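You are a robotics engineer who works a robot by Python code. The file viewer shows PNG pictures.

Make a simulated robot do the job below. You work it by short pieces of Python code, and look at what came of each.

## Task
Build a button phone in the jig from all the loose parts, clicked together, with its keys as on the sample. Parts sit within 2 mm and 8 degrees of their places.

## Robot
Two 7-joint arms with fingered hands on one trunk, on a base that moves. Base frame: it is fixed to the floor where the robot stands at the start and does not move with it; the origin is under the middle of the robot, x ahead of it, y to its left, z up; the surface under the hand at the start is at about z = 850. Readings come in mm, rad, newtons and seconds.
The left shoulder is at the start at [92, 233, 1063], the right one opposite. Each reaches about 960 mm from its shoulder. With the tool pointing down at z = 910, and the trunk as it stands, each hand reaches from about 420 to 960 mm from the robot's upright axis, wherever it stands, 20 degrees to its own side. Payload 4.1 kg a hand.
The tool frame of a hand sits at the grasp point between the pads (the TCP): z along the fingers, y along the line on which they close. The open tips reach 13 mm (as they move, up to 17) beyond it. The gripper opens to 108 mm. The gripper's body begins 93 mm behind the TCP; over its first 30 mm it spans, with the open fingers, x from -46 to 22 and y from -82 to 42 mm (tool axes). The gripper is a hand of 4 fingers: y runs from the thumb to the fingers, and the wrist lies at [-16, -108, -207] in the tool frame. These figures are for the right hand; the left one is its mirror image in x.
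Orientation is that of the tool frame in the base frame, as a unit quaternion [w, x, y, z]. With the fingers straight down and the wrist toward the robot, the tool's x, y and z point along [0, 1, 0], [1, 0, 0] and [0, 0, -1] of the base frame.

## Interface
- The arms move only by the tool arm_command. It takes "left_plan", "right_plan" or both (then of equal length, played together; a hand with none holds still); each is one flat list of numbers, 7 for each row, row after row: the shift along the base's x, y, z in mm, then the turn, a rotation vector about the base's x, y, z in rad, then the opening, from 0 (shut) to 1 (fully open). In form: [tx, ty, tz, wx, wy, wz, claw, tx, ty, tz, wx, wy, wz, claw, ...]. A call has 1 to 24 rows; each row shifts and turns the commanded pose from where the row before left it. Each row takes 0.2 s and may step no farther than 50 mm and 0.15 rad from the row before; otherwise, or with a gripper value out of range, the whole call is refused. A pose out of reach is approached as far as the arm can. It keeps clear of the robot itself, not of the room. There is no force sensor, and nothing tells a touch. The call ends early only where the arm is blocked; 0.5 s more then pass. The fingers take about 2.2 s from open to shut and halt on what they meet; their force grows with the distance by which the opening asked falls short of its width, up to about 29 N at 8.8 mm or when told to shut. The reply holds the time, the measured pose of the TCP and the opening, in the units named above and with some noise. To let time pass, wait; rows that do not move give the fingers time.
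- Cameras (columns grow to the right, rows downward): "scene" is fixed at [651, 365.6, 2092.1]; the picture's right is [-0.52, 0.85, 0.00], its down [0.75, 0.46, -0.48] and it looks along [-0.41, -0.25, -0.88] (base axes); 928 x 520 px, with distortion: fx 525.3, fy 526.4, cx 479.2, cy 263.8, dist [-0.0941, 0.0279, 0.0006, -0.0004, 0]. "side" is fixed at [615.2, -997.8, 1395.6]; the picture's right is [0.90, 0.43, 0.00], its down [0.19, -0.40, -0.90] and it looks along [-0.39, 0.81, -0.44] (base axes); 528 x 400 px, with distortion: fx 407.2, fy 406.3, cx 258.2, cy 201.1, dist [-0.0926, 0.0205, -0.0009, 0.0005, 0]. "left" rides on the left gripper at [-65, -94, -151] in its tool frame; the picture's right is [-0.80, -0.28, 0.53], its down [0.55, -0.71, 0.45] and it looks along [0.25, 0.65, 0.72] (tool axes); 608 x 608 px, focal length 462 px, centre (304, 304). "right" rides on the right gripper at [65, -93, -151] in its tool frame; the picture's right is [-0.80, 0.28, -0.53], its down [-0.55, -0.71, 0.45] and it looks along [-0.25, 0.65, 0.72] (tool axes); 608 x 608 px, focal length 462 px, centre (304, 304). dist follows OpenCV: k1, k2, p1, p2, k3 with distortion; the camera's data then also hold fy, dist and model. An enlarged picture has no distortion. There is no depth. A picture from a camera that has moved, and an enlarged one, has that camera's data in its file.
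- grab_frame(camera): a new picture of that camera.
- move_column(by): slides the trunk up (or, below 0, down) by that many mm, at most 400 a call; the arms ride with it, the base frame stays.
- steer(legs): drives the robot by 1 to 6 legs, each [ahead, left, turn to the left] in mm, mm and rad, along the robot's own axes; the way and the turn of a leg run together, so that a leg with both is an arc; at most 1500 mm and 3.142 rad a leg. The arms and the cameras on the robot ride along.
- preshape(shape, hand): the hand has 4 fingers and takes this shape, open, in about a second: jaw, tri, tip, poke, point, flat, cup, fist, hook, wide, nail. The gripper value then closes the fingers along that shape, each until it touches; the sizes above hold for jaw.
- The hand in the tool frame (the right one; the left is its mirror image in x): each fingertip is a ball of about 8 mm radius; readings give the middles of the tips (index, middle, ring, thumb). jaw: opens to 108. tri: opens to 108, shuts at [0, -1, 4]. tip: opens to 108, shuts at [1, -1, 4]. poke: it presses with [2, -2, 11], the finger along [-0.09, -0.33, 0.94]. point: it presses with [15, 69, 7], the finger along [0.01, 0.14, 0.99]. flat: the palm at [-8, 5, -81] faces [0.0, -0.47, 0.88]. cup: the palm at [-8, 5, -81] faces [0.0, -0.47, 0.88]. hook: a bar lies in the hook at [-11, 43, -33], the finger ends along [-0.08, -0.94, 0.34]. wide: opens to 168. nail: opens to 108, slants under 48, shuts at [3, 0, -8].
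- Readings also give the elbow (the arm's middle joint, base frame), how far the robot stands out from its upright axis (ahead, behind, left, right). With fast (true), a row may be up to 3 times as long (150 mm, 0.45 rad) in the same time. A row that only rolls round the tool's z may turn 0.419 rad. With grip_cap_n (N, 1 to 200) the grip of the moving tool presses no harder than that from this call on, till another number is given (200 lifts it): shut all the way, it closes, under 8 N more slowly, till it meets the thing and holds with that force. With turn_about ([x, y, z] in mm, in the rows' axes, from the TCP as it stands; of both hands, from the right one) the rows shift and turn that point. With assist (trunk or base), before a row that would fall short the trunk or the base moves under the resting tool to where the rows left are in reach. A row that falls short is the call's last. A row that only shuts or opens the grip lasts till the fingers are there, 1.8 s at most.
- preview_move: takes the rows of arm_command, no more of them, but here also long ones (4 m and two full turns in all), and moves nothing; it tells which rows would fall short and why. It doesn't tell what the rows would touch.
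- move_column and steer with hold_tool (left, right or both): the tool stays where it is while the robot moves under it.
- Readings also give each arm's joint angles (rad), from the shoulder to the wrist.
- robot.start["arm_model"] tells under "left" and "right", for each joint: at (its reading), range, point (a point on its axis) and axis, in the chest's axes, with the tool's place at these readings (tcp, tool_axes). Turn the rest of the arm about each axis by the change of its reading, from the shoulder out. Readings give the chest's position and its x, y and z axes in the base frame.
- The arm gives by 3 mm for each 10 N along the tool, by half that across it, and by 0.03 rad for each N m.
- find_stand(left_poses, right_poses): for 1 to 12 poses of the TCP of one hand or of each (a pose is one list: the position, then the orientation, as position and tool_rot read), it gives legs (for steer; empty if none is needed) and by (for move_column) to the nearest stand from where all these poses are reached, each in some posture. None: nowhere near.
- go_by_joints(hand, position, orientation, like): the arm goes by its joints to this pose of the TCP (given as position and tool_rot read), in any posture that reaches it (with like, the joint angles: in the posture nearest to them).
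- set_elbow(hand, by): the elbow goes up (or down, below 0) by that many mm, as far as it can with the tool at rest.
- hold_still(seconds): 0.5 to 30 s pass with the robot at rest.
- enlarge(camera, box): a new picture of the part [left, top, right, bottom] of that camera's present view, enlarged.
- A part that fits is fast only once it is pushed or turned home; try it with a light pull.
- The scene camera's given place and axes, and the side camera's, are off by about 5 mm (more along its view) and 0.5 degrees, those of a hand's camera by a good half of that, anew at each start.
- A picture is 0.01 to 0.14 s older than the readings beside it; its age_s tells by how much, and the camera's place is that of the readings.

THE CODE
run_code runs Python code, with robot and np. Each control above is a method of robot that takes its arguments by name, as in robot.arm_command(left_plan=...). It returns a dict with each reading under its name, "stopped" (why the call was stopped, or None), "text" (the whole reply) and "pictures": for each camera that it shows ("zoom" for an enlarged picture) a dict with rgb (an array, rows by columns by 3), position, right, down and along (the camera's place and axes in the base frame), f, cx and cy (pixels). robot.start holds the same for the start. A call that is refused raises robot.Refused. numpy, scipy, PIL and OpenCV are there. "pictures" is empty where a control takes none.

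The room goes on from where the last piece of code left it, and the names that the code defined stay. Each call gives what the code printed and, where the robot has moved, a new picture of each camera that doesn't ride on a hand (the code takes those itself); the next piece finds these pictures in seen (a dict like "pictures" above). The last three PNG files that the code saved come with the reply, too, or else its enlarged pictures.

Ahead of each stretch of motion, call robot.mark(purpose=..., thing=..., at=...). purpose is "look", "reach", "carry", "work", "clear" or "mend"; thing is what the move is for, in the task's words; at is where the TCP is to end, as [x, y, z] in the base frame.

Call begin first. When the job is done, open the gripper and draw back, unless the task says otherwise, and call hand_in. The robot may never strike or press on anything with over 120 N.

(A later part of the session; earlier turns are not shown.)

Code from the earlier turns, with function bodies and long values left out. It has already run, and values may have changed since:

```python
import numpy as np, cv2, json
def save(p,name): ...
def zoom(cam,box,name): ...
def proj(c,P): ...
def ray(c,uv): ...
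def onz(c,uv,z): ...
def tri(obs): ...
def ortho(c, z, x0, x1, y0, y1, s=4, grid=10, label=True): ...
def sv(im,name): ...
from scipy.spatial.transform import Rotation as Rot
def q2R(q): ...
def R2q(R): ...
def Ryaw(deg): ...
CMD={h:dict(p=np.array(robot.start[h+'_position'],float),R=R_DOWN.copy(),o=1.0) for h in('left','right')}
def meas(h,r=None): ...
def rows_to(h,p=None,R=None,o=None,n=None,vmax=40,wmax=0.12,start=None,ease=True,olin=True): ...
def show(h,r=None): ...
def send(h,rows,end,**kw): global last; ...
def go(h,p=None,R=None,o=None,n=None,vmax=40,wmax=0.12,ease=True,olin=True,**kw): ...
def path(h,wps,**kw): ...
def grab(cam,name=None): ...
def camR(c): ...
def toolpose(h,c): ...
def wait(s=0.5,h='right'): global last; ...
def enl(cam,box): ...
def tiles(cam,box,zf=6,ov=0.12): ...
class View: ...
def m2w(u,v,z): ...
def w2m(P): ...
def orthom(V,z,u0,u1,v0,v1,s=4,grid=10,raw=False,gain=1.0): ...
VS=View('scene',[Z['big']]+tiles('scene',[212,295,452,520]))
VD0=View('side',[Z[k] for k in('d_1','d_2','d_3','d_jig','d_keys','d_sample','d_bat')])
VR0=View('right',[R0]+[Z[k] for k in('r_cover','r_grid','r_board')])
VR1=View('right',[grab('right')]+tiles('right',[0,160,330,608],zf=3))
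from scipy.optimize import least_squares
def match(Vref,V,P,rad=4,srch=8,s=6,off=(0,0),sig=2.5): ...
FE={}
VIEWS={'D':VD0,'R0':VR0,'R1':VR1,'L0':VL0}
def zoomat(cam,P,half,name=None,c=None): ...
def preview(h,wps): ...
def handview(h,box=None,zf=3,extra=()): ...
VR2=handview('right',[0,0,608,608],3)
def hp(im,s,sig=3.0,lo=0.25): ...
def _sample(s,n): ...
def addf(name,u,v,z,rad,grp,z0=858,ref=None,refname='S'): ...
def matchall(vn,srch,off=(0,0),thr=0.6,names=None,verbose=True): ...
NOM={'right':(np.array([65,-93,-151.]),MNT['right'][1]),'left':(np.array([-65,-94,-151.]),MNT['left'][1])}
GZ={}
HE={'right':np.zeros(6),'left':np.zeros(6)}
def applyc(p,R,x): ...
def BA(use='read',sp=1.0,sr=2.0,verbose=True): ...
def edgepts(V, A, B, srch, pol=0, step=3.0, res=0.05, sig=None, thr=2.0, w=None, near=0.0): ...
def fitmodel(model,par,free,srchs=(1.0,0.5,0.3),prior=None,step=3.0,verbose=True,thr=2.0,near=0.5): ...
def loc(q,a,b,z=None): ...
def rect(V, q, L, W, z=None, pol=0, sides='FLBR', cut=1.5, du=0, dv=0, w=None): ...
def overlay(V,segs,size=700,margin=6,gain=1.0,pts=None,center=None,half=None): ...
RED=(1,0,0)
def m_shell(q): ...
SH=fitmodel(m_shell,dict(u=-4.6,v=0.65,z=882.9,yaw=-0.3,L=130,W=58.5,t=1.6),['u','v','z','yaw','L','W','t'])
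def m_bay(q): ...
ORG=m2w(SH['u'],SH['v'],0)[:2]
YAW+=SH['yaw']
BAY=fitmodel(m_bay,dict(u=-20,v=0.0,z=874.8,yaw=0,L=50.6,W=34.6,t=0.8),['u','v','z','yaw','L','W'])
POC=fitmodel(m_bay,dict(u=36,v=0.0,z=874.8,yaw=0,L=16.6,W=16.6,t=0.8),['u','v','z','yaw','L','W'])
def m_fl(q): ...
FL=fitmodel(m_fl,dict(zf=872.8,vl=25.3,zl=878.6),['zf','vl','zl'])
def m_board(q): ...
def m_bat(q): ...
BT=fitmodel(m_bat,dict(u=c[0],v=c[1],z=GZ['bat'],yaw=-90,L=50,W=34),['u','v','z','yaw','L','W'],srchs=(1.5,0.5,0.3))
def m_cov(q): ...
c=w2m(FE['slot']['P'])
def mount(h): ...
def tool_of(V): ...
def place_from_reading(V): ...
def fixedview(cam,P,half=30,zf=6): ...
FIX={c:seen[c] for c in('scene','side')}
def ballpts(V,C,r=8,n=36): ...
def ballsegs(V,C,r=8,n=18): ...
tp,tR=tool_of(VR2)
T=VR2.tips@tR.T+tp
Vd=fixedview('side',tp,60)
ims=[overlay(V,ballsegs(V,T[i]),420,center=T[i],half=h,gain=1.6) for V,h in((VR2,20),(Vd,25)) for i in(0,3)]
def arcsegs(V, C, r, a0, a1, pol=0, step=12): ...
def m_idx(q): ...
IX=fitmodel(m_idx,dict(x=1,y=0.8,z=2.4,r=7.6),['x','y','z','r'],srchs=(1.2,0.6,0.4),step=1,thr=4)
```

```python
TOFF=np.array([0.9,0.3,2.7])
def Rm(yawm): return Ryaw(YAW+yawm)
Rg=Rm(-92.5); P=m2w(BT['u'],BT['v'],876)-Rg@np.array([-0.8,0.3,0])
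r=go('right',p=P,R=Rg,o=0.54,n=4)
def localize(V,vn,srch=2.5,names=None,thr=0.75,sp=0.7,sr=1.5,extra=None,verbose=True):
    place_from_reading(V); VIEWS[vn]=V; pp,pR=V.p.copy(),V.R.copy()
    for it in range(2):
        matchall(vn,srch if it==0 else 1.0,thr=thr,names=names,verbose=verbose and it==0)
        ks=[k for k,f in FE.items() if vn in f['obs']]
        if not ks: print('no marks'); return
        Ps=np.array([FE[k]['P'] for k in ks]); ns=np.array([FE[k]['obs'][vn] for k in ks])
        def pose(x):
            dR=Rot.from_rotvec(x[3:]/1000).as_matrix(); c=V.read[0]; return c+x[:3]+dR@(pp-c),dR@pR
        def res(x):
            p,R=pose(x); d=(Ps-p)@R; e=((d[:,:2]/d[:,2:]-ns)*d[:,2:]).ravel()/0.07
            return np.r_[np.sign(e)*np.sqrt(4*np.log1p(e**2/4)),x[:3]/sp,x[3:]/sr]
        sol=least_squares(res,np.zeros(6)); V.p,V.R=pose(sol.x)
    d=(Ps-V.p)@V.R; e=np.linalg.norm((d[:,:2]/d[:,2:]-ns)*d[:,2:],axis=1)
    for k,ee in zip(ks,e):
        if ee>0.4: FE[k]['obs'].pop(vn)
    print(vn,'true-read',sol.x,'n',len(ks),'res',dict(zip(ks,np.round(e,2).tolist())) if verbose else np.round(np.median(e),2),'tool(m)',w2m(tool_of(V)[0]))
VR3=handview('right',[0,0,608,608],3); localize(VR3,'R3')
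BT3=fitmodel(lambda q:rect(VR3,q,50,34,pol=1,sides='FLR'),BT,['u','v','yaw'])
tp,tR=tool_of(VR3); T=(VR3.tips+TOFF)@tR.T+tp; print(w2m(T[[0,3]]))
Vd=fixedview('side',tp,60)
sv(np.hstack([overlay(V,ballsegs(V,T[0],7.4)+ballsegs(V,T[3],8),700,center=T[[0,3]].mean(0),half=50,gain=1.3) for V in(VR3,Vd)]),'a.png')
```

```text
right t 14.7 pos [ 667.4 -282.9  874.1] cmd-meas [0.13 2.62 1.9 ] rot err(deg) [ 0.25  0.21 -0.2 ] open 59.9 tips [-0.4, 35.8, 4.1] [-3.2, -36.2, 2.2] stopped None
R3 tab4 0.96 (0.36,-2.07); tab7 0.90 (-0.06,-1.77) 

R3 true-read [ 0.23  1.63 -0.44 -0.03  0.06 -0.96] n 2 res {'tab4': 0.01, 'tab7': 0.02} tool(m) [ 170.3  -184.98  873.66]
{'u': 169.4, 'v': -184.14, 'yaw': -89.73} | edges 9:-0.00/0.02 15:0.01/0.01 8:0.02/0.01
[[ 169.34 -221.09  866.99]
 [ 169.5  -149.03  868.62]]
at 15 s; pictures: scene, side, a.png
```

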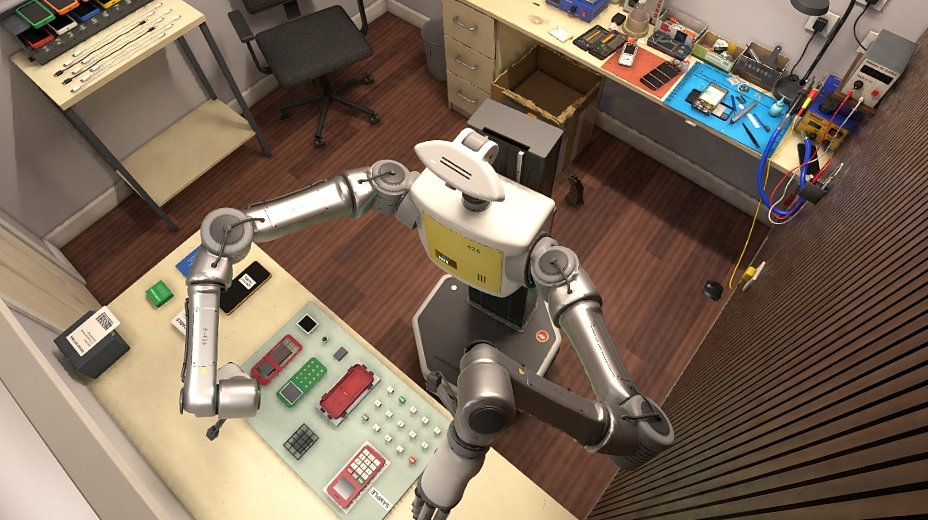

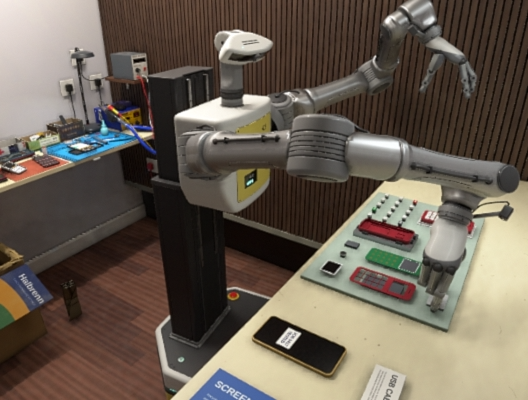

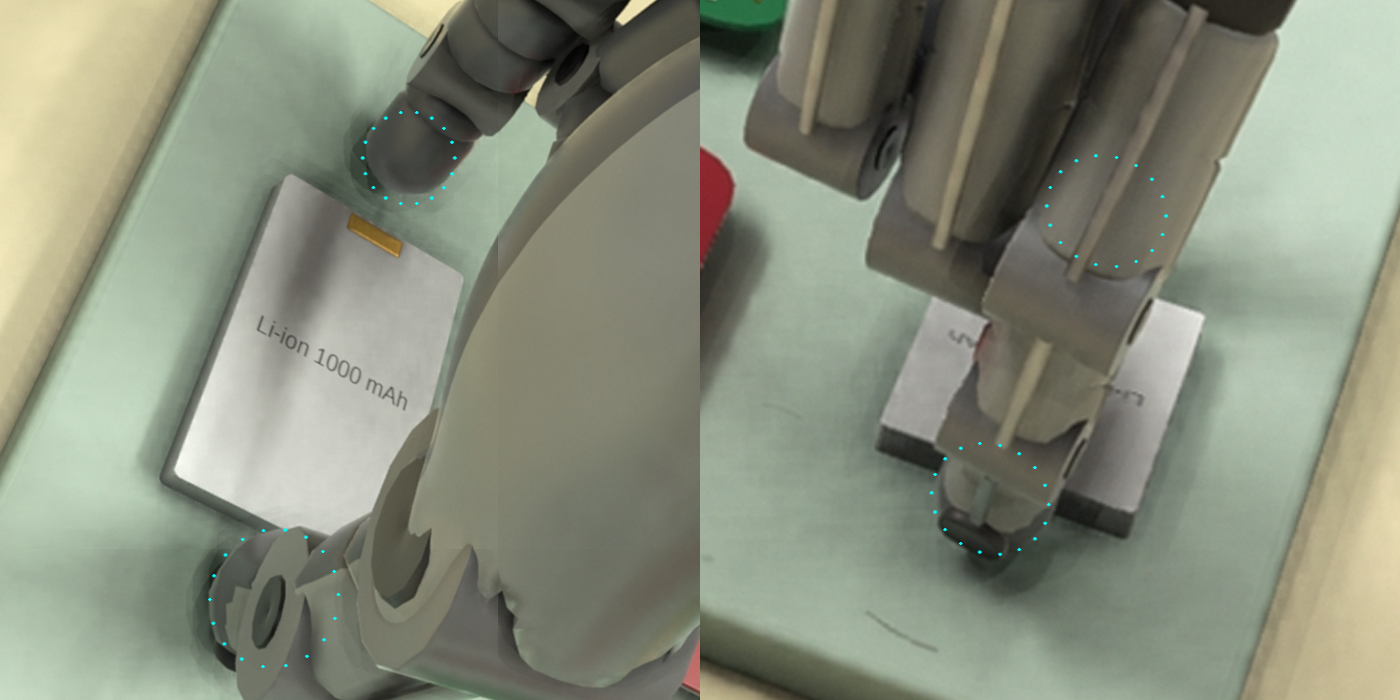

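```python
def m_idx(q):
    C=m2w(q['u'],q['v'],q['z'])
    return arcsegs(VR3,C,7.32,35,200)+arcsegs(Vd,C,7.32,5,55)+arcsegs(Vd,C,7.32,165,195)
IX=fitmodel(m_idx,dict(u=169.3,v=-221,z=868.3),['u','v','z'],srchs=(1.2,0.6,0.4),step=1,thr=4)
print(tR.T@(m2w(IX['u'],IX['v'],IX['z'])-tp))
sv(np.hstack([overlay(V,[s for s in m_idx(IX) if s[0] is V],500,gain=1.5) for V in(VR3,Vd)]+[overlay(VR3,ballsegs(VR3,T[3],8),500,gain=1.5)]),'a.png')
```

```text
{'u': 170.03, 'v': -221.75, 'z': 868.51} | edges 2:0.15/0.00 2:0.06/0.01 2:0.12/0.00 2:-0.00/0.04 2:-0.15/0.04 2:-0.05/0.01 1:-0.16/0.00 2:0.09/0.02 2:0.00/0.01 2:0.03/0.03 2:-0.03/0.00 2:-0.05/0.02 2:0.09/0.03 2:0.21/0.05 2:0.13/0.11 - 1:0.15/0.00 2:0.03/0.02 1:-0.01/0.00
[ 1.22 36.73  5.28]
at 15 s; pictures: a.png
```

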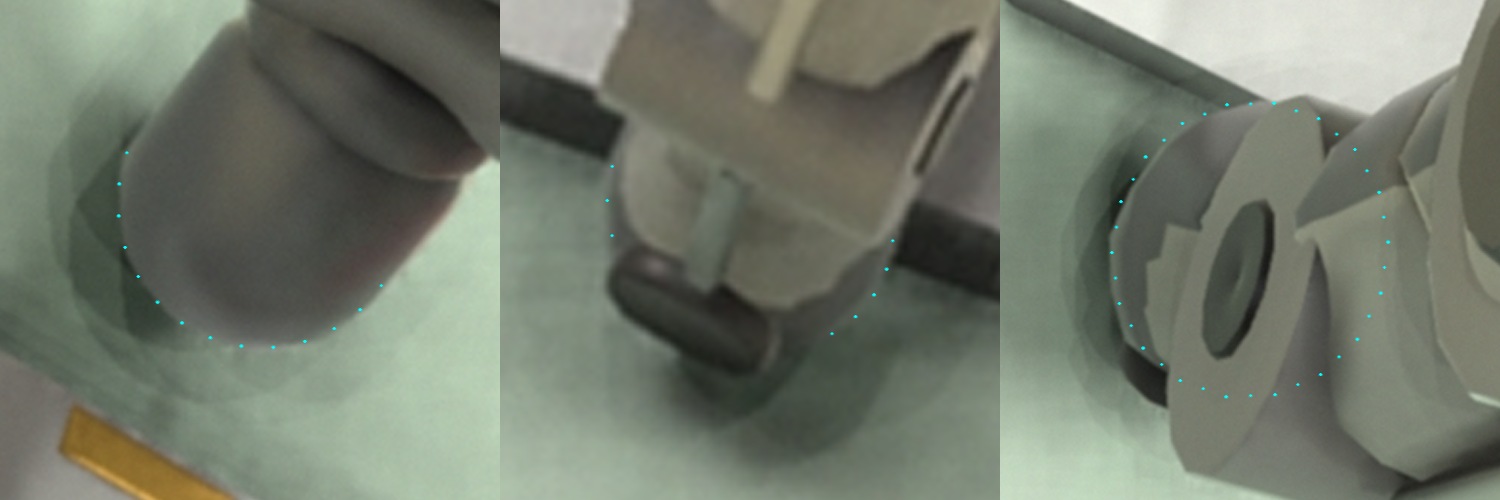

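```python
def dm(du,dv,dz): return m2w(du,dv,dz)-m2w(0,0,0)
r=go('right',p=CMD['right']['p']+dm(-0.3,0.8,-1.8),n=1)
def fitcam(V,segsf,srchs=(2.0,0.6,0.3),sp=1.0,sr=1.5,step=2.5,marks=None,verbose=True,thr=2.0,near=0.3,init=True):
    # camera pose from known edges (+ marks), with the reading as a weak prior
    cur=(V.p.copy(),V.R.copy()); place_from_reading(V); pp,pR=V.p.copy(),V.R.copy(); c=V.read[0]
    if not init: V.p,V.R=cur
    def setp(x):
        dR=Rot.from_rotvec(x[3:]/1000).as_matrix(); V.p,V.R=c+x[:3]+dR@(pp-c),dR@pR
    dR=V.R@pR.T; x=np.r_[V.p-c-dR@(pp-c),Rot.from_matrix(dR).as_rotvec()*1000]
    segs=segsf(V); mk=[]
    for s_ in srchs:
        M=[edgepts(V,s[1],s[2],s_,s[3],step=step,thr=thr,w=(s[4] if len(s)>4 else None),near=near) for s in segs]
        M=[(np.array([m[0] for m in mm]),np.array([m[1] for m in mm])) if mm else None for mm in M]
        if marks:
            mk=[]
            for k in marks:
                f=FE[k]
                if ((f['P']-V.p)@V.R)[2]<20: continue
                m=match(f['ref'],V,f['P'],f['rad'],max(s_*1.5,1.0))
                if m and m[1]>0.8: mk.append((k,f['P'],m[0]))
        def res(x,det=False):
            setp(x); r=[]
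            for s,m in zip(segs,M):
                if m is None: r.append(np.zeros(0)); continue
                a,b=V.norm(s[1]),V.norm(s[2]); tg=(b-a)/np.linalg.norm(b-a); r.append(((m[0]-a)@np.array([tg[1],-tg[0]]))*m[1])
            rm=[(V.norm(P)-n)*((P-V.p)@V.R)[2] for _,P,n in mk]
            if det: return r,rm
            sc=max(0.08,s_/4); e=np.concatenate([q/np.sqrt(max(len(q),1)/3) for q in r]+rm)/0.07; k=(sc/0.07)**2
            return np.r_[np.sign(e)*np.sqrt(k*np.log1p(e**2/k)),x[:3]/sp,x[3:]/sr]
        x=least_squares(res,x).x; setp(x)
    r,rm=res(x,True); V.err=x
    if verbose: print('true-read',x,'tool(m)',w2m(tool_of(V)[0]),'| edges',' '.join('%d:%.2f'%(len(e),np.median(e)) if len(e) else '-' for e in r),'| marks',' '.join('%s:%.2f'%(k[0],np.linalg.norm(e)) for k,e in zip(mk,rm)))
    return segs
TAB=[k for k in FE if k[:3] in('tab','mat')]
VR4=handview('right',[0,0,420,608],3)
for V in(VR3,VR4): fitcam(V,lambda V:rect(V,BT,50,34,pol=1,sides='FLR'),marks=TAB)
```

```text
right t 15.2 pos [ 667.3 -280.4  873.6] cmd-meas [0.05 0.95 0.6 ] rot err(deg) [ 0.14  0.22 -0.2 ] open 59.9 tips [-0.4, 35.8, 4.1] [-3.2, -36.2, 2.2] stopped None
true-read [-0.  0. -0.  0.  0.  0.] tool(m) [ 170.31 -186.63  874.1 ] | edges 1:-0.10 18:-0.01 10:-0.02 | marks 
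true-read [-0. -0. -0.  0.  0.  0.] tool(m) [ 169.84 -184.17  873.6 ] | edges - - 4:0.18 | marks
at 15 s; pictures: scene, side, 146_zoom.png, 147_zoom.png, 148_zoom.png
```

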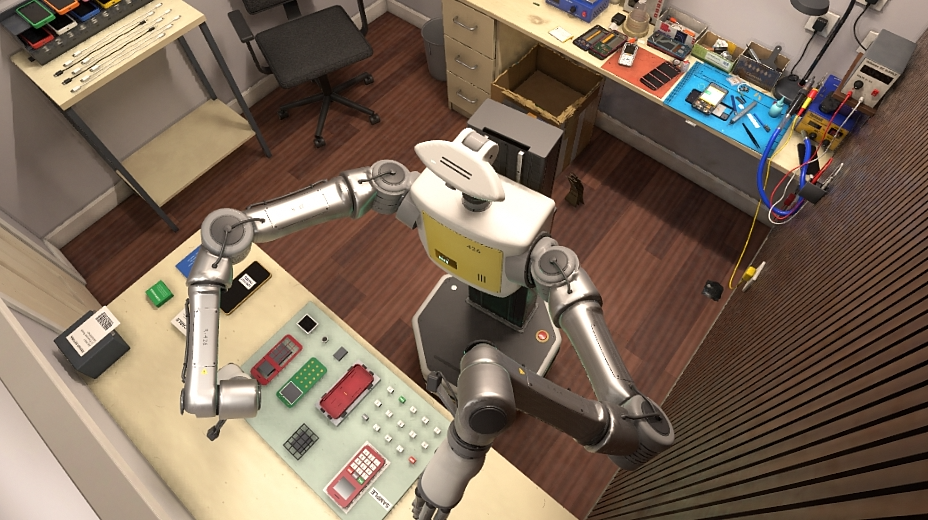

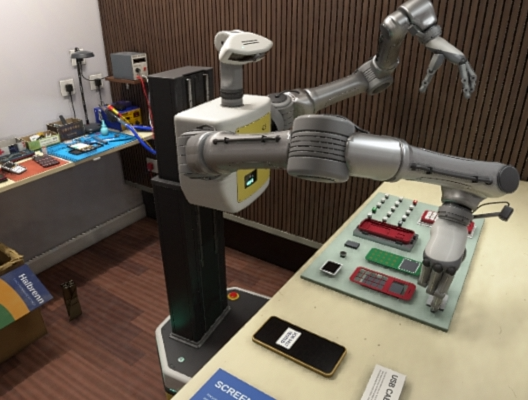

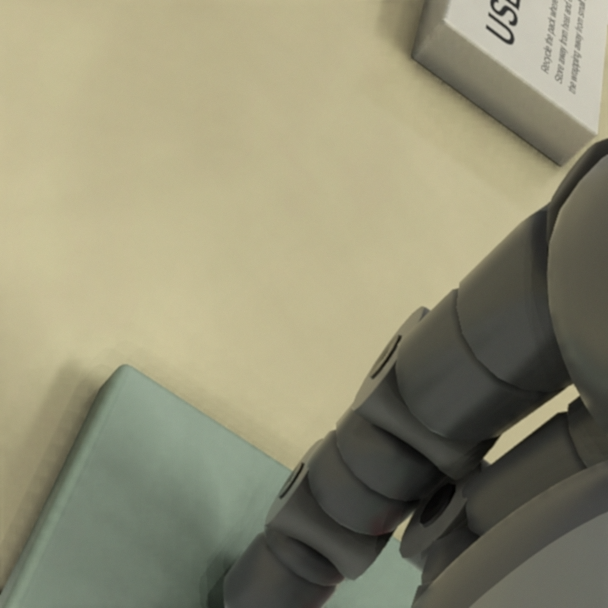

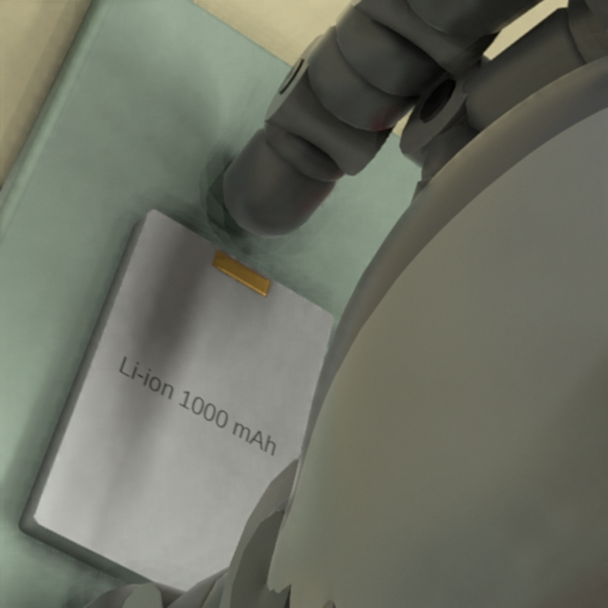

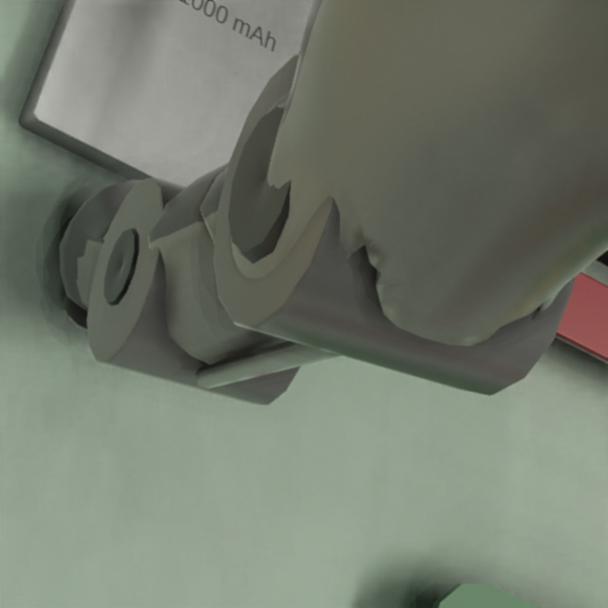

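```python
import scipy.optimize as so
def least_squares(f,x0,**kw):
    x0=np.array(x0,float); s=so.least_squares(lambda d:f(x0+d),np.zeros(len(x0)),**kw); s.x=s.x+x0; return s
def tiny(): sv(np.zeros((4,4,3),np.uint8),'none.png')
for V in(VR3,VR4): fitcam(V,lambda V:rect(V,BT,50,34,pol=1,sides='FLR'),marks=TAB,srchs=(3,1,0.5,0.3)); print(V.p0,V.p,w2m(V.cmd['p']))
```

```text
true-read [ 0.18  1.67 -0.19  0.79  0.76 -0.73] tool(m) [ 170.25 -184.95  873.91] | edges 10:0.01 18:-0.01 9:-0.00 | marks tab4:0.02 tab7:0.13
[ 748.3 -201.2 1026.1] [ 746.16 -201.99 1026.17] [ 170.06 -184.02  876.  ]
true-read [ 1.19  0.09 -0.59  0.52  0.39 -0.64] tool(m) [ 171.01 -183.9   873.01] | edges 9:0.01 18:-0.01 9:-0.00 | marks tab4:0.01 tab7:0.03
[ 750.6 -201.  1023.6] [ 746.97 -201.32 1025.44] [ 169.76 -183.22  874.2 ]
at 15 s; pictures: none, as the robot has not moved
```

```python
r=path('right',[dict(p=CMD['right']['p']+dm(-0.8,-0.2,-1.0),n=1),dict(o=0.0,n=1)],grip_cap_n=6)
VR5=handview('right',[0,0,420,608],3)
fitcam(VR5,lambda V:[],marks=TAB,srchs=(2,1)); print(w2m(VR5.cmd['p']))
BT5=fitmodel(lambda q:rect(VR5,q,50,34,pol=1,sides='FLR'),BT,['u','v','yaw'],srchs=(3,1,0.4))
tp,tR=tool_of(VR5); Vd=fixedview('side',tp,60)
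sv(np.hstack([overlay(V,rect(V,BT5,50,34),600,center=m2w(BT['u'],BT['v'],866),half=50,gain=1.3) for V in(VR5,Vd)]),'a.png')
```

```text
right t 17.3 pos [ 665.5 -280.6  873.9] cmd-meas [ 1.03  1.07 -0.7 ] rot err(deg) [ 0.25  0.21 -0.2 ] open 42.0 tips [-0.1, 28.0, 4.1] [-1.7, -27.8, 3.1] stopped None
true-read [ 0.96  0.34 -0.89  0.25  0.18 -0.61] tool(m) [ 168.99 -184.15  873.01] | edges  | marks tab4:0.01 tab7:0.01
[ 168.96 -183.42  873.2 ]
{'u': 169.45, 'v': -184.68, 'yaw': -89.97} | edges 6:0.00/0.02 15:0.01/0.01 10:0.01/0.01
at 17 s; pictures: scene, side, a.png
```

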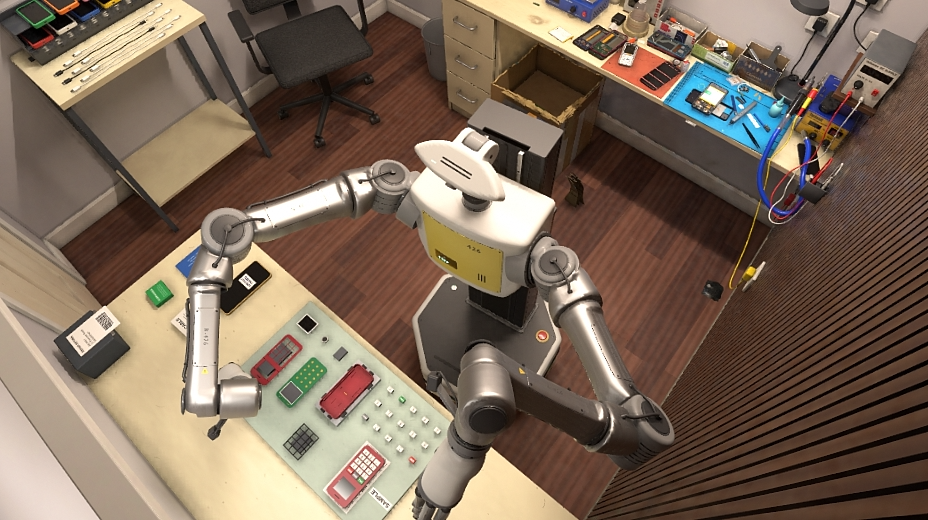

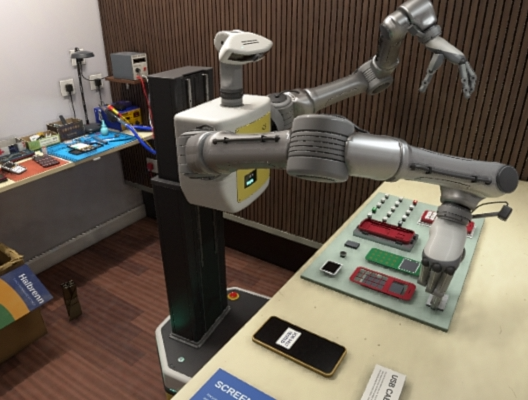

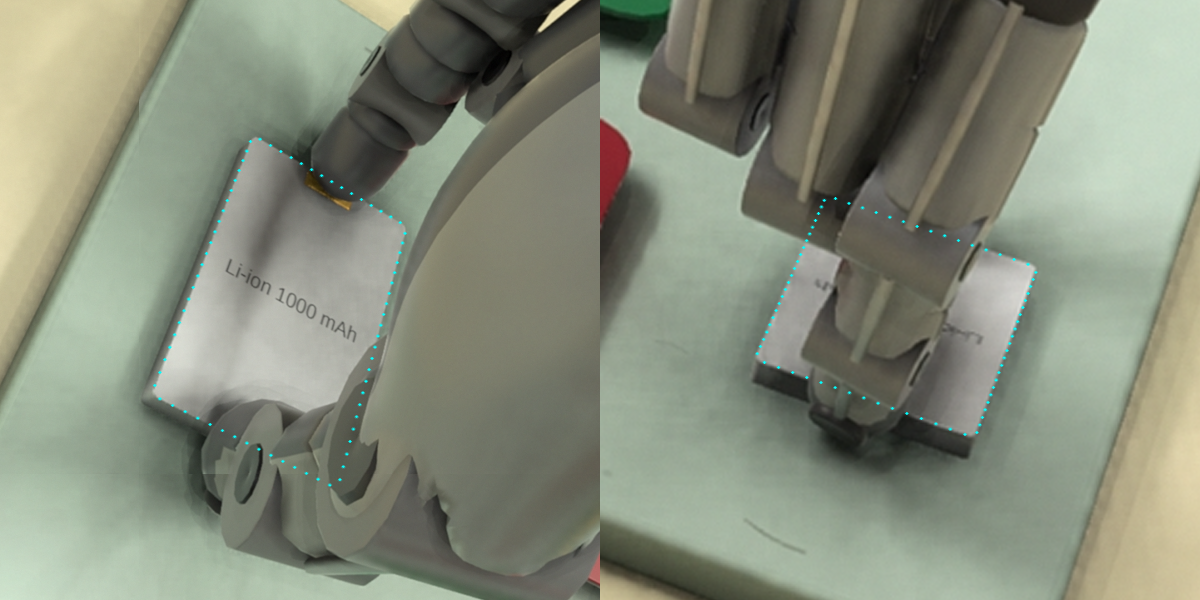

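```python
def m_idx(q):
    C=m2w(q['u'],q['v'],q['z'])
    return arcsegs(VR5,C,7.32,35,200)+arcsegs(Vd,C,7.32,5,55)+arcsegs(Vd,C,7.32,165,195)
IX=fitmodel(m_idx,dict(u=169.3,v=-214,z=868),['u','v','z'],srchs=(2,1.2,0.6,0.4),step=1,thr=4)
print(tR.T@(m2w(IX['u'],IX['v'],IX['z'])-tp))
T=(VR5.tips+TOFF)@tR.T+tp; print(w2m(T[[0,3]]))
sv(np.hstack([overlay(V,[s for s in m_idx(IX) if s[0] is V],500,gain=1.5) for V in(VR5,Vd)]+[overlay(VR5,ballsegs(VR5,T[3],8),500,gain=1.5)]),'a.png')
```

```text
{'u': 168.54, 'v': -213.43, 'z': 867.14} | edges 2:0.08/0.03 2:-0.02/0.01 2:-0.03/0.04 2:0.03/0.04 2:0.06/0.05 2:0.10/0.16 2:0.20/0.03 2:0.29/0.07 2:-0.17/0.00 2:-0.12/0.07 2:-0.03/0.02 2:-0.04/0.00 2:0.09/0.06 2:0.24/0.09 2:0.10/0.06 2:0.09/0.02 2:-0.03/0.03 2:0.06/0.01 1:-0.02/0.00
[ 0.71 29.25  5.98]
[[ 168.66 -212.48  866.31]
 [ 169.34 -156.66  867.12]]
at 17 s; pictures: a.png
```

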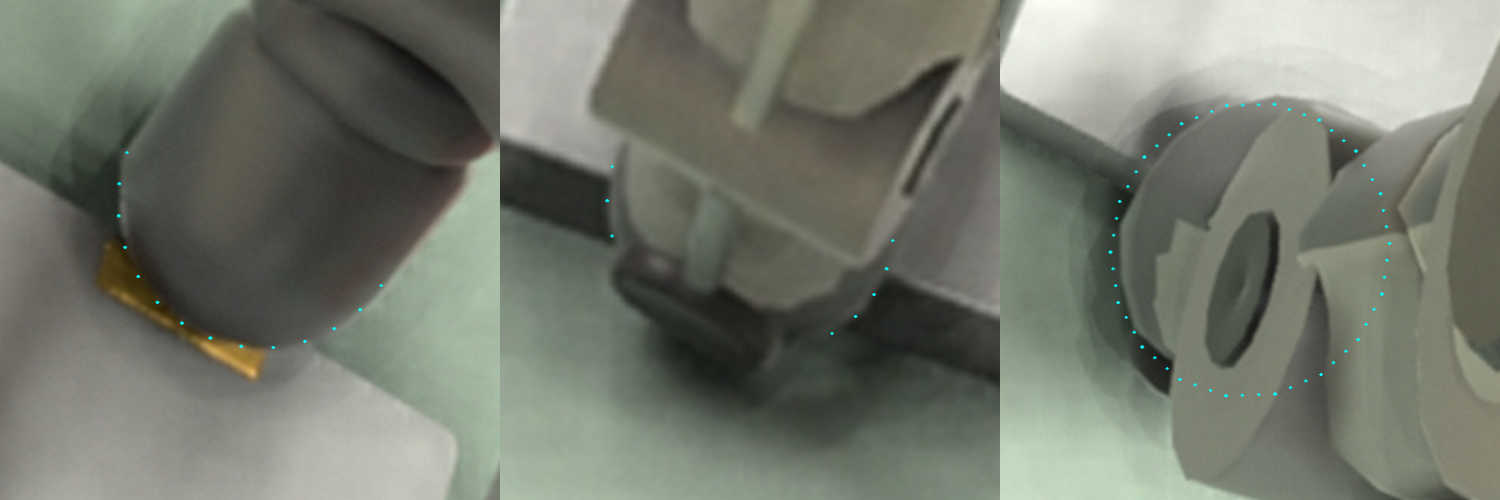

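```python
# battery pose in the camera frame at the grip
def obj_T(q):
    R=Rot.from_euler('z',YAW+q['yaw'],degrees=True).as_matrix()@Rot.from_euler('xy',[q.get('tv',0),-q.get('tu',0)],degrees=True).as_matrix(); return m2w(q['u'],q['v'],q['z']),R
def T_obj(p,R):
    m=w2m(p); yaw=np.degrees(np.arctan2(R[1,0],R[0,0]))-YAW
    return dict(u=m[0],v=m[1],z=m[2],yaw=yaw,tu=np.degrees(np.arcsin(R[2,0])),tv=np.degrees(np.arcsin(R[2,1])))
def to_cam(V,q): p,R=obj_T(q); return V.R.T@(p-V.p),V.R.T@R
def from_cam(V,G): return T_obj(V.p+V.R@G[0],V.R@G[1])
def fmt(q): return ' '.join('%s %.2f'%(k,q[k]) for k in('u','v','z','yaw','tu','tv') if k in q)
G=to_cam(VR5,BT5)
robot.mark(purpose='carry',thing='battery',at=list(m2w(-20,0,887)))
r=go('right',p=CMD['right']['p']+[0,0,24],n=3,ease=False)
VR6=handview('right',[0,0,420,608],3)
fitcam(VR6,lambda V:[],marks=TAB,srchs=(2,1)); print(w2m(VR6.cmd['p']))
q=from_cam(VR6,G); print(fmt(q))
tp,tR=tool_of(VR6); Vd=fixedview('side',tp,60)
sv(np.hstack([overlay(V,rect(V,q,50,34),600,center=m2w(q['u'],q['v'],q['z']),half=50,gain=1.3) for V in(VR6,Vd)]),'a.png')
```

```text
right t 19.1 pos [ 666.4 -281.   896.6] cmd-meas [0.13 1.47 0.6 ] rot err(deg) [ 0.14  0.22 -0.2 ] open 1.7 tips [2.1, 8.0, 5.2] [1.5, -10.1, 3.5] stopped None
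true-read [-0.25  1.1  -0.08 -0.04 -0.01 -0.52] tool(m) [ 168.63 -183.84  896.52] | edges  | marks tab4:0.01 tab7:0.01
[ 168.96 -183.42  897.2 ]
u 169.10 v -184.35 z 887.22 yaw -89.97 tu -0.10 tv 0.01
at 19 s; pictures: scene, side, a.png
```

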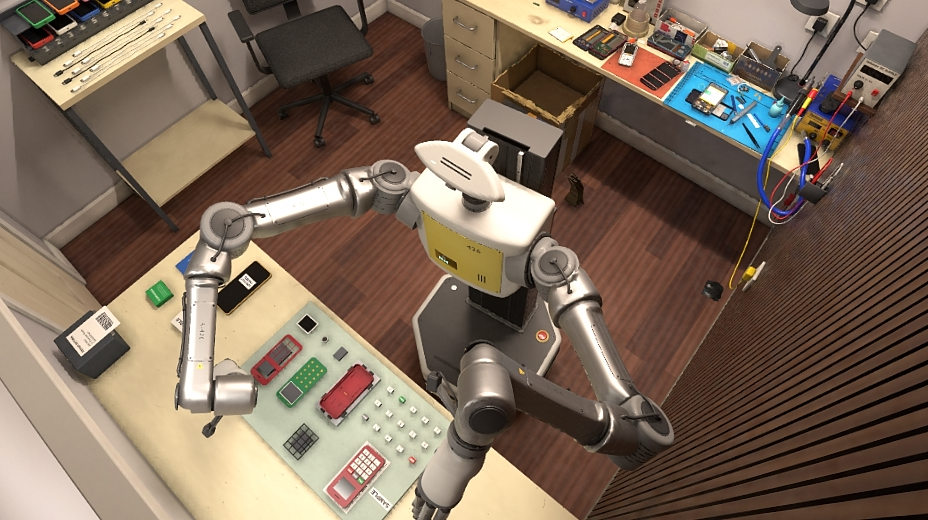

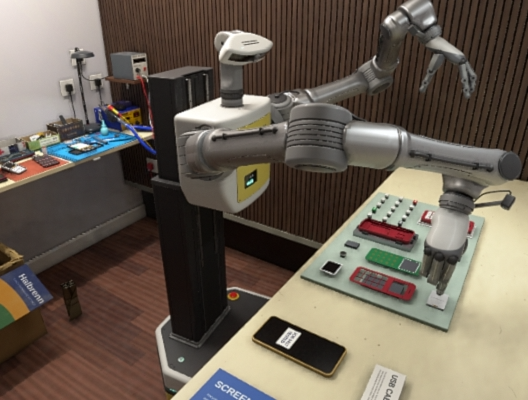

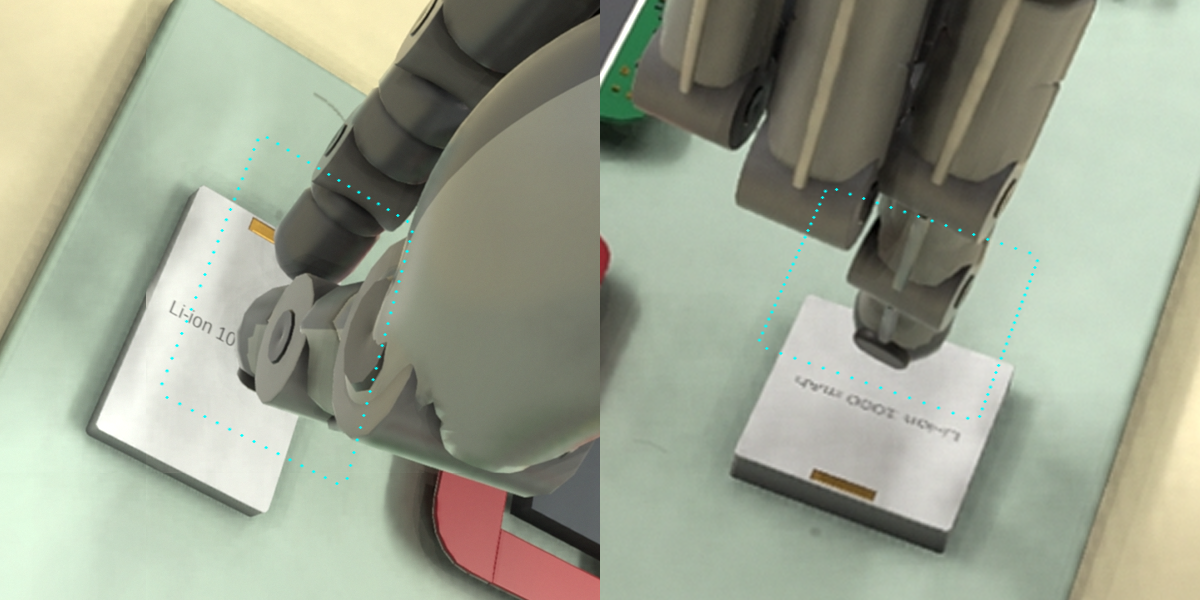

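```python
robot.mark(purpose='mend',thing='battery',at=list(m2w(169.2,-184,871)))
BT6=fitmodel(lambda q:rect(VR6,q,50,34,pol=1,sides='LB')+rect(Vd,q,50,34,pol=1,sides='FLR'),BT,['u','v','yaw'],srchs=(2,1,0.4))
r=path('right',[dict(p=m2w(BT6['u']-0.3,BT6['v']+0.6,884),o=0.54,n=5,olin=False),dict(p=m2w(BT6['u']-0.3,BT6['v']+0.6,870.8),n=3)])
VR7=handview('right',[0,0,420,608],3)
fitcam(VR7,lambda V:rect(V,BT6,50,34,pol=1,sides='FLR'),marks=TAB,srchs=(3,1,0.5,0.3)); print(w2m(VR7.cmd['p']))
tp,tR=tool_of(VR7); Vd=fixedview('side',tp,60)
def m_idx(q):
    C=m2w(q['u'],q['v'],q['z'])
    return arcsegs(VR7,C,7.32,35,200)+arcsegs(Vd,C,7.32,5,55)+arcsegs(Vd,C,7.32,165,195)
T=(VR7.tips+TOFF)@tR.T+tp; t=w2m(T[0]); print(w2m(T[[0,3]]))
IX=fitmodel(m_idx,dict(u=t[0],v=t[1],z=t[2]),['u','v','z'],srchs=(2,1.2,0.6,0.4),step=1,thr=4)
print(tR.T@(m2w(IX['u'],IX['v'],IX['z'])-tp))
sv(np.hstack([overlay(V,[s for s in m_idx(IX) if s[0] is V],500,gain=1.5) for V in(VR7,Vd)]+[overlay(VR7,ballsegs(VR7,T[3],8),500,gain=1.5)]),'a.png')
```

```text
{'u': 169.56, 'v': -183.73, 'yaw': -90.8} | edges 15:-0.14/0.00 10:-0.01/0.01 10:-0.01/0.04 15:0.04/0.01 15:-0.01/0.02
right t 21.2 pos [ 668.3 -280.3  873.6] cmd-meas [-1.43  1.01 -2.8 ] rot err(deg) [ 0.26  0.32 -0.2 ] open 57.0 tips [-0.9, 37.2, 3.5] [-4.3, -35.5, 2.3] stopped None
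true-read [-0.26  1.35 -1.17  0.73  0.12 -1.01] tool(m) [ 170.36 -182.63  872.43] | edges 8:0.00 18:-0.03 12:-0.01 | marks tab4:0.01 tab7:0.09
[ 169.26 -183.13  870.8 ]
[[ 168.85 -220.12  866.33]
 [ 168.44 -147.33  867.32]]
{'u': 170.24, 'v': -219.98, 'z': 868.19} | edges 2:0.10/0.00 2:0.00/0.00 2:0.00/0.02 2:-0.06/0.03 2:-0.19/0.01 2:-0.09/0.16 2:0.05/0.02 2:0.05/0.02 2:-0.02/0.00 2:0.01/0.02 2:-0.05/0.04 2:-0.05/0.04 2:0.08/0.02 2:-0.18/0.02 2:-0.06/0.03 1:0.07/0.00 1:0.05/0.00 2:-0.04/0.02 2:-0.07/0.08
[ 1.39 37.31  4.35]
at 21 s; pictures: scene, side, a.png
```

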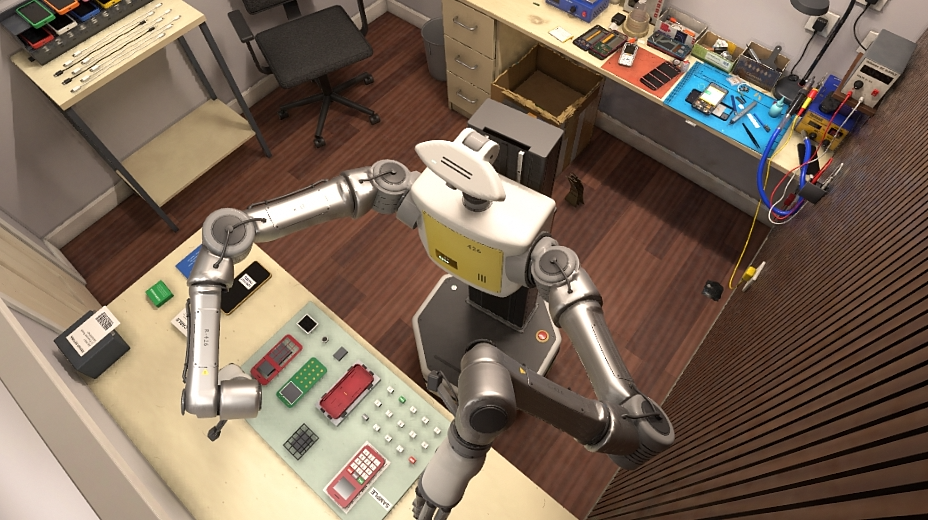

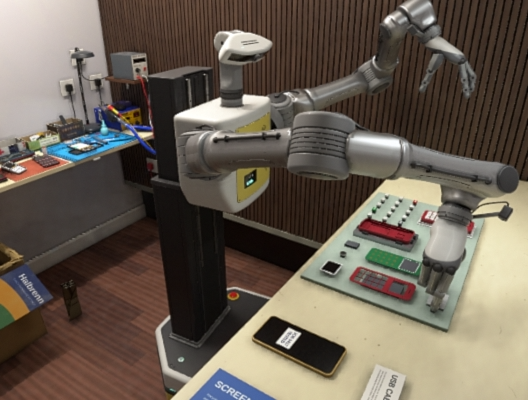

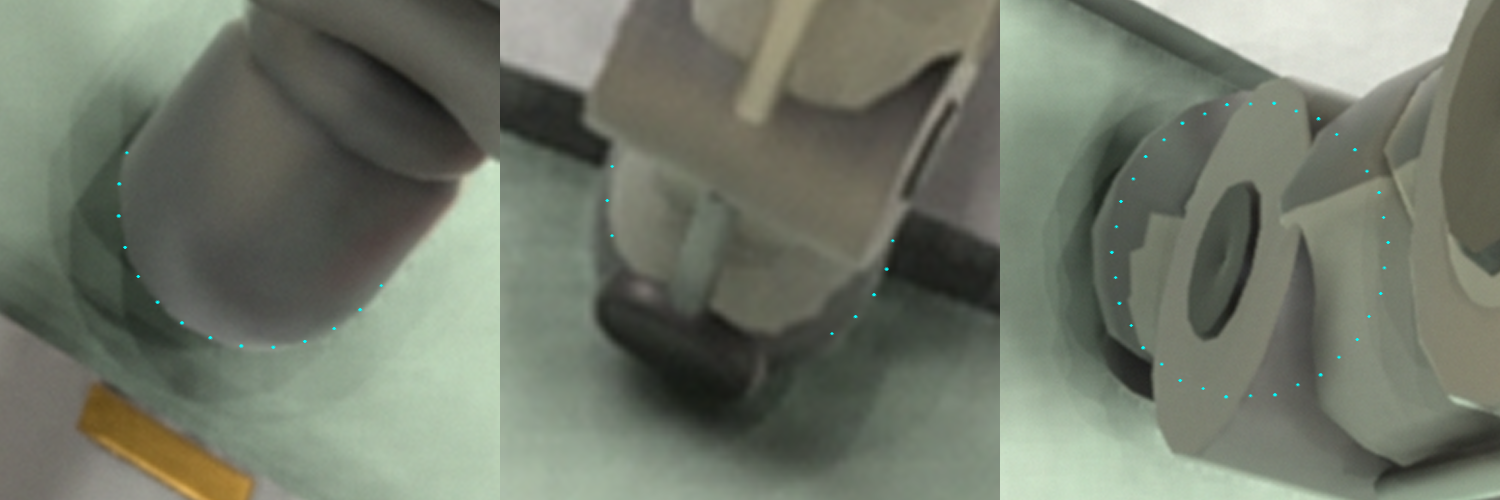

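```python
r=path('right',[dict(p=CMD['right']['p']+dm(-0.3,-0.6,0.8),n=1),dict(o=0.0,n=1)],grip_cap_n=2)
wait(0.6)
def idxfit(V,Vd,verbose=True):
    tp,tR=tool_of(V); T=(V.tips+TOFF)@tR.T+tp; t=w2m(T[0]); print('tips by reading',w2m(T[[0,3]]).round(2).tolist())
    def m(q):
        C=m2w(q['u'],q['v'],q['z']); return arcsegs(V,C,7.32,35,200)+arcsegs(Vd,C,7.32,5,55)+arcsegs(Vd,C,7.32,165,195)
    IX=fitmodel(m,dict(u=t[0],v=t[1],z=t[2]),['u','v','z'],srchs=(1.5,0.8,0.4),step=1,thr=4,verbose=False); print('index',fmt(IX))
    return IX,m
VR8=handview('right',[0,0,420,608],3)
fitcam(VR8,lambda V:[],marks=TAB,srchs=(2,1)); print(w2m(VR8.cmd['p']))
BT8=fitmodel(lambda q:rect(VR8,q,50,34,pol=1,sides='FLR'),BT6,['u','v','yaw'],srchs=(3,1,0.4))
tp,tR=tool_of(VR8); Vd=fixedview('side',tp,60); IX,m=idxfit(VR8,Vd)
sv(np.hstack([overlay(V,rect(V,BT8,50,34)+[s for s in m(IX) if s[0] is V],600,center=m2w(BT['u'],BT['v'],866),half=45,gain=1.3) for V in(VR8,Vd)]),'a.png')
```

```text
right t 22.1 pos [ 668.5 -280.7  873.7] cmd-meas [-2.02  0.86 -2.1 ] rot err(deg) [ 0.26  0.32 -0.2 ] open 59.2 tips [-0.7, 36.0, 4.0] [-4.4, -36.9, 3.6] stopped None
right t 22.7 pos [ 666.8 -280.3  871.6] cmd-meas [-0.32  0.46 -0.  ] rot err(deg) [ 0.37  0.31 -0.08] open 58.3 tips [0.0, 35.4, 3.6] [-4.3, -38.0, 3.8] stopped None
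true-read [ 1.01 -0.03  0.59 -0.46 -0.31 -1.06] tool(m) [ 170.34 -184.02  872.19] | edges  | marks tab4:0.01 tab7:0.01
[ 168.96 -183.73  871.6 ]
{'u': 169.75, 'v': -183.65, 'yaw': -90.77} | edges 8:-0.01/0.03 15:0.01/0.01 10:0.02/0.02
tips by reading [[169.74, -219.76, 866.11], [168.62, -146.25, 865.45]]
index u 169.69 v -219.43 z 866.94
at 23 s; pictures: scene, side, a.png
```

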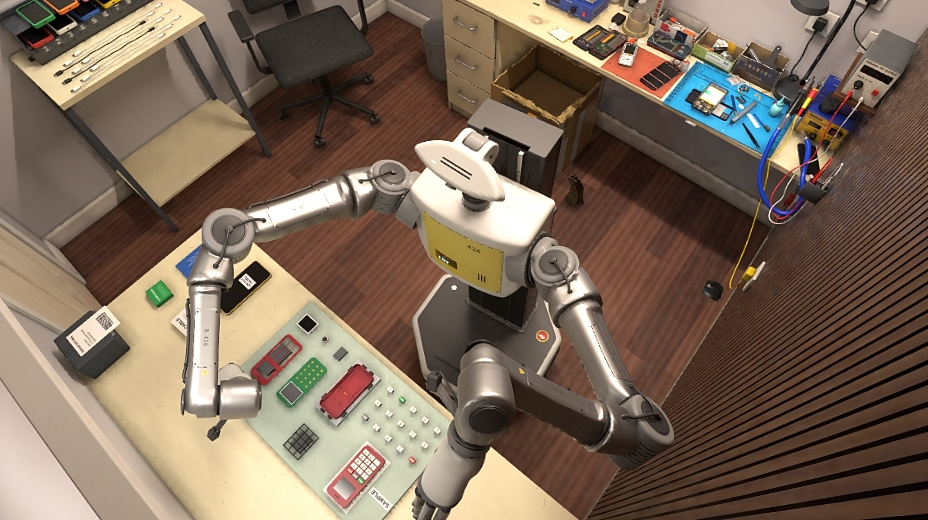

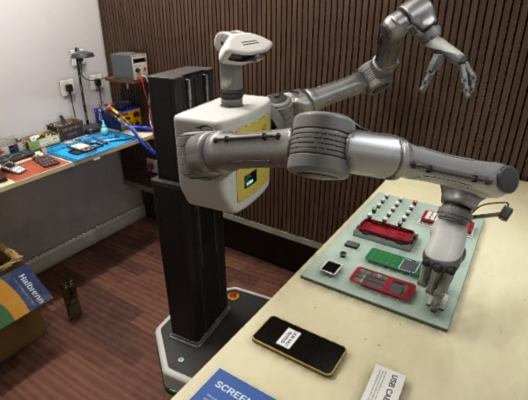

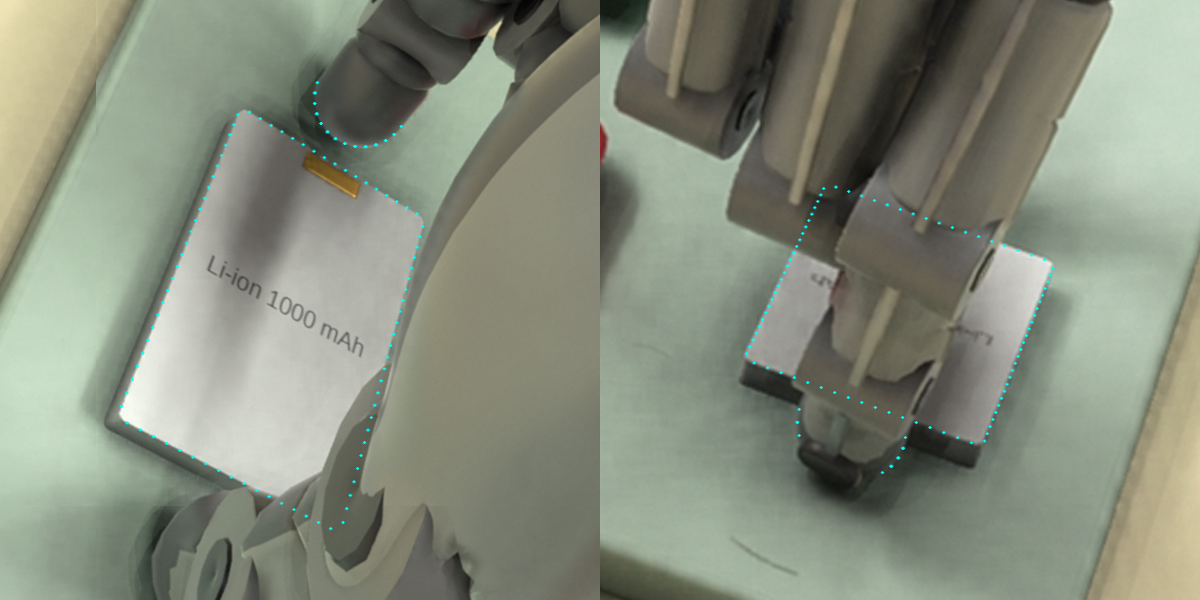

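```python
r=path('right',[dict(p=CMD['right']['p']+dm(0,0,0.7),n=1),dict(o=0.0,n=3)],grip_cap_n=3)
def chk():
    global V_,Vd,Q_
    V_=handview('right',[0,0,420,608],3)
    fitcam(V_,lambda V:[],marks=TAB,srchs=(2,1)); print(w2m(V_.cmd['p']))
    Q_=fitmodel(lambda q:rect(V_,q,50,34,pol=1,sides='FLR'),BT8,['u','v','yaw'],srchs=(3,1,0.4))
    tp,tR=tool_of(V_); Vd=fixedview('side',tp,60); IX,m=idxfit(V_,Vd)
    sv(np.hstack([overlay(V,rect(V,Q_,50,34)+[s for s in m(IX) if s[0] is V],600,center=m2w(BT['u'],BT['v'],866),half=45,gain=1.3) for V in(V_,Vd)]),'a.png')
chk()
```

```text
right t 24.0 pos [ 666.5 -280.7  871.6] cmd-meas [-0.02  0.86  0.7 ] rot err(deg) [ 0.23 -0.02 -0.08] open 48.7 tips [0.1, 29.7, 4.1] [-3.2, -32.4, 2.5] stopped None
true-read [ 1.06  0.08  0.67 -0.61 -0.38 -1.78] tool(m) [ 170.14 -184.35  872.27] | edges  | marks tab4:0.02 tab7:0.02
[ 168.96 -183.73  872.3 ]
{'u': 169.77, 'v': -183.85, 'yaw': -90.82} | edges 9:-0.00/0.05 15:0.00/0.01 8:0.00/0.01
tips by reading [[169.82, -214.39, 865.61], [169.25, -152.2, 866.92]]
index u 170.13 v -215.04 z 867.14
at 24 s; pictures: scene, side, a.png
```

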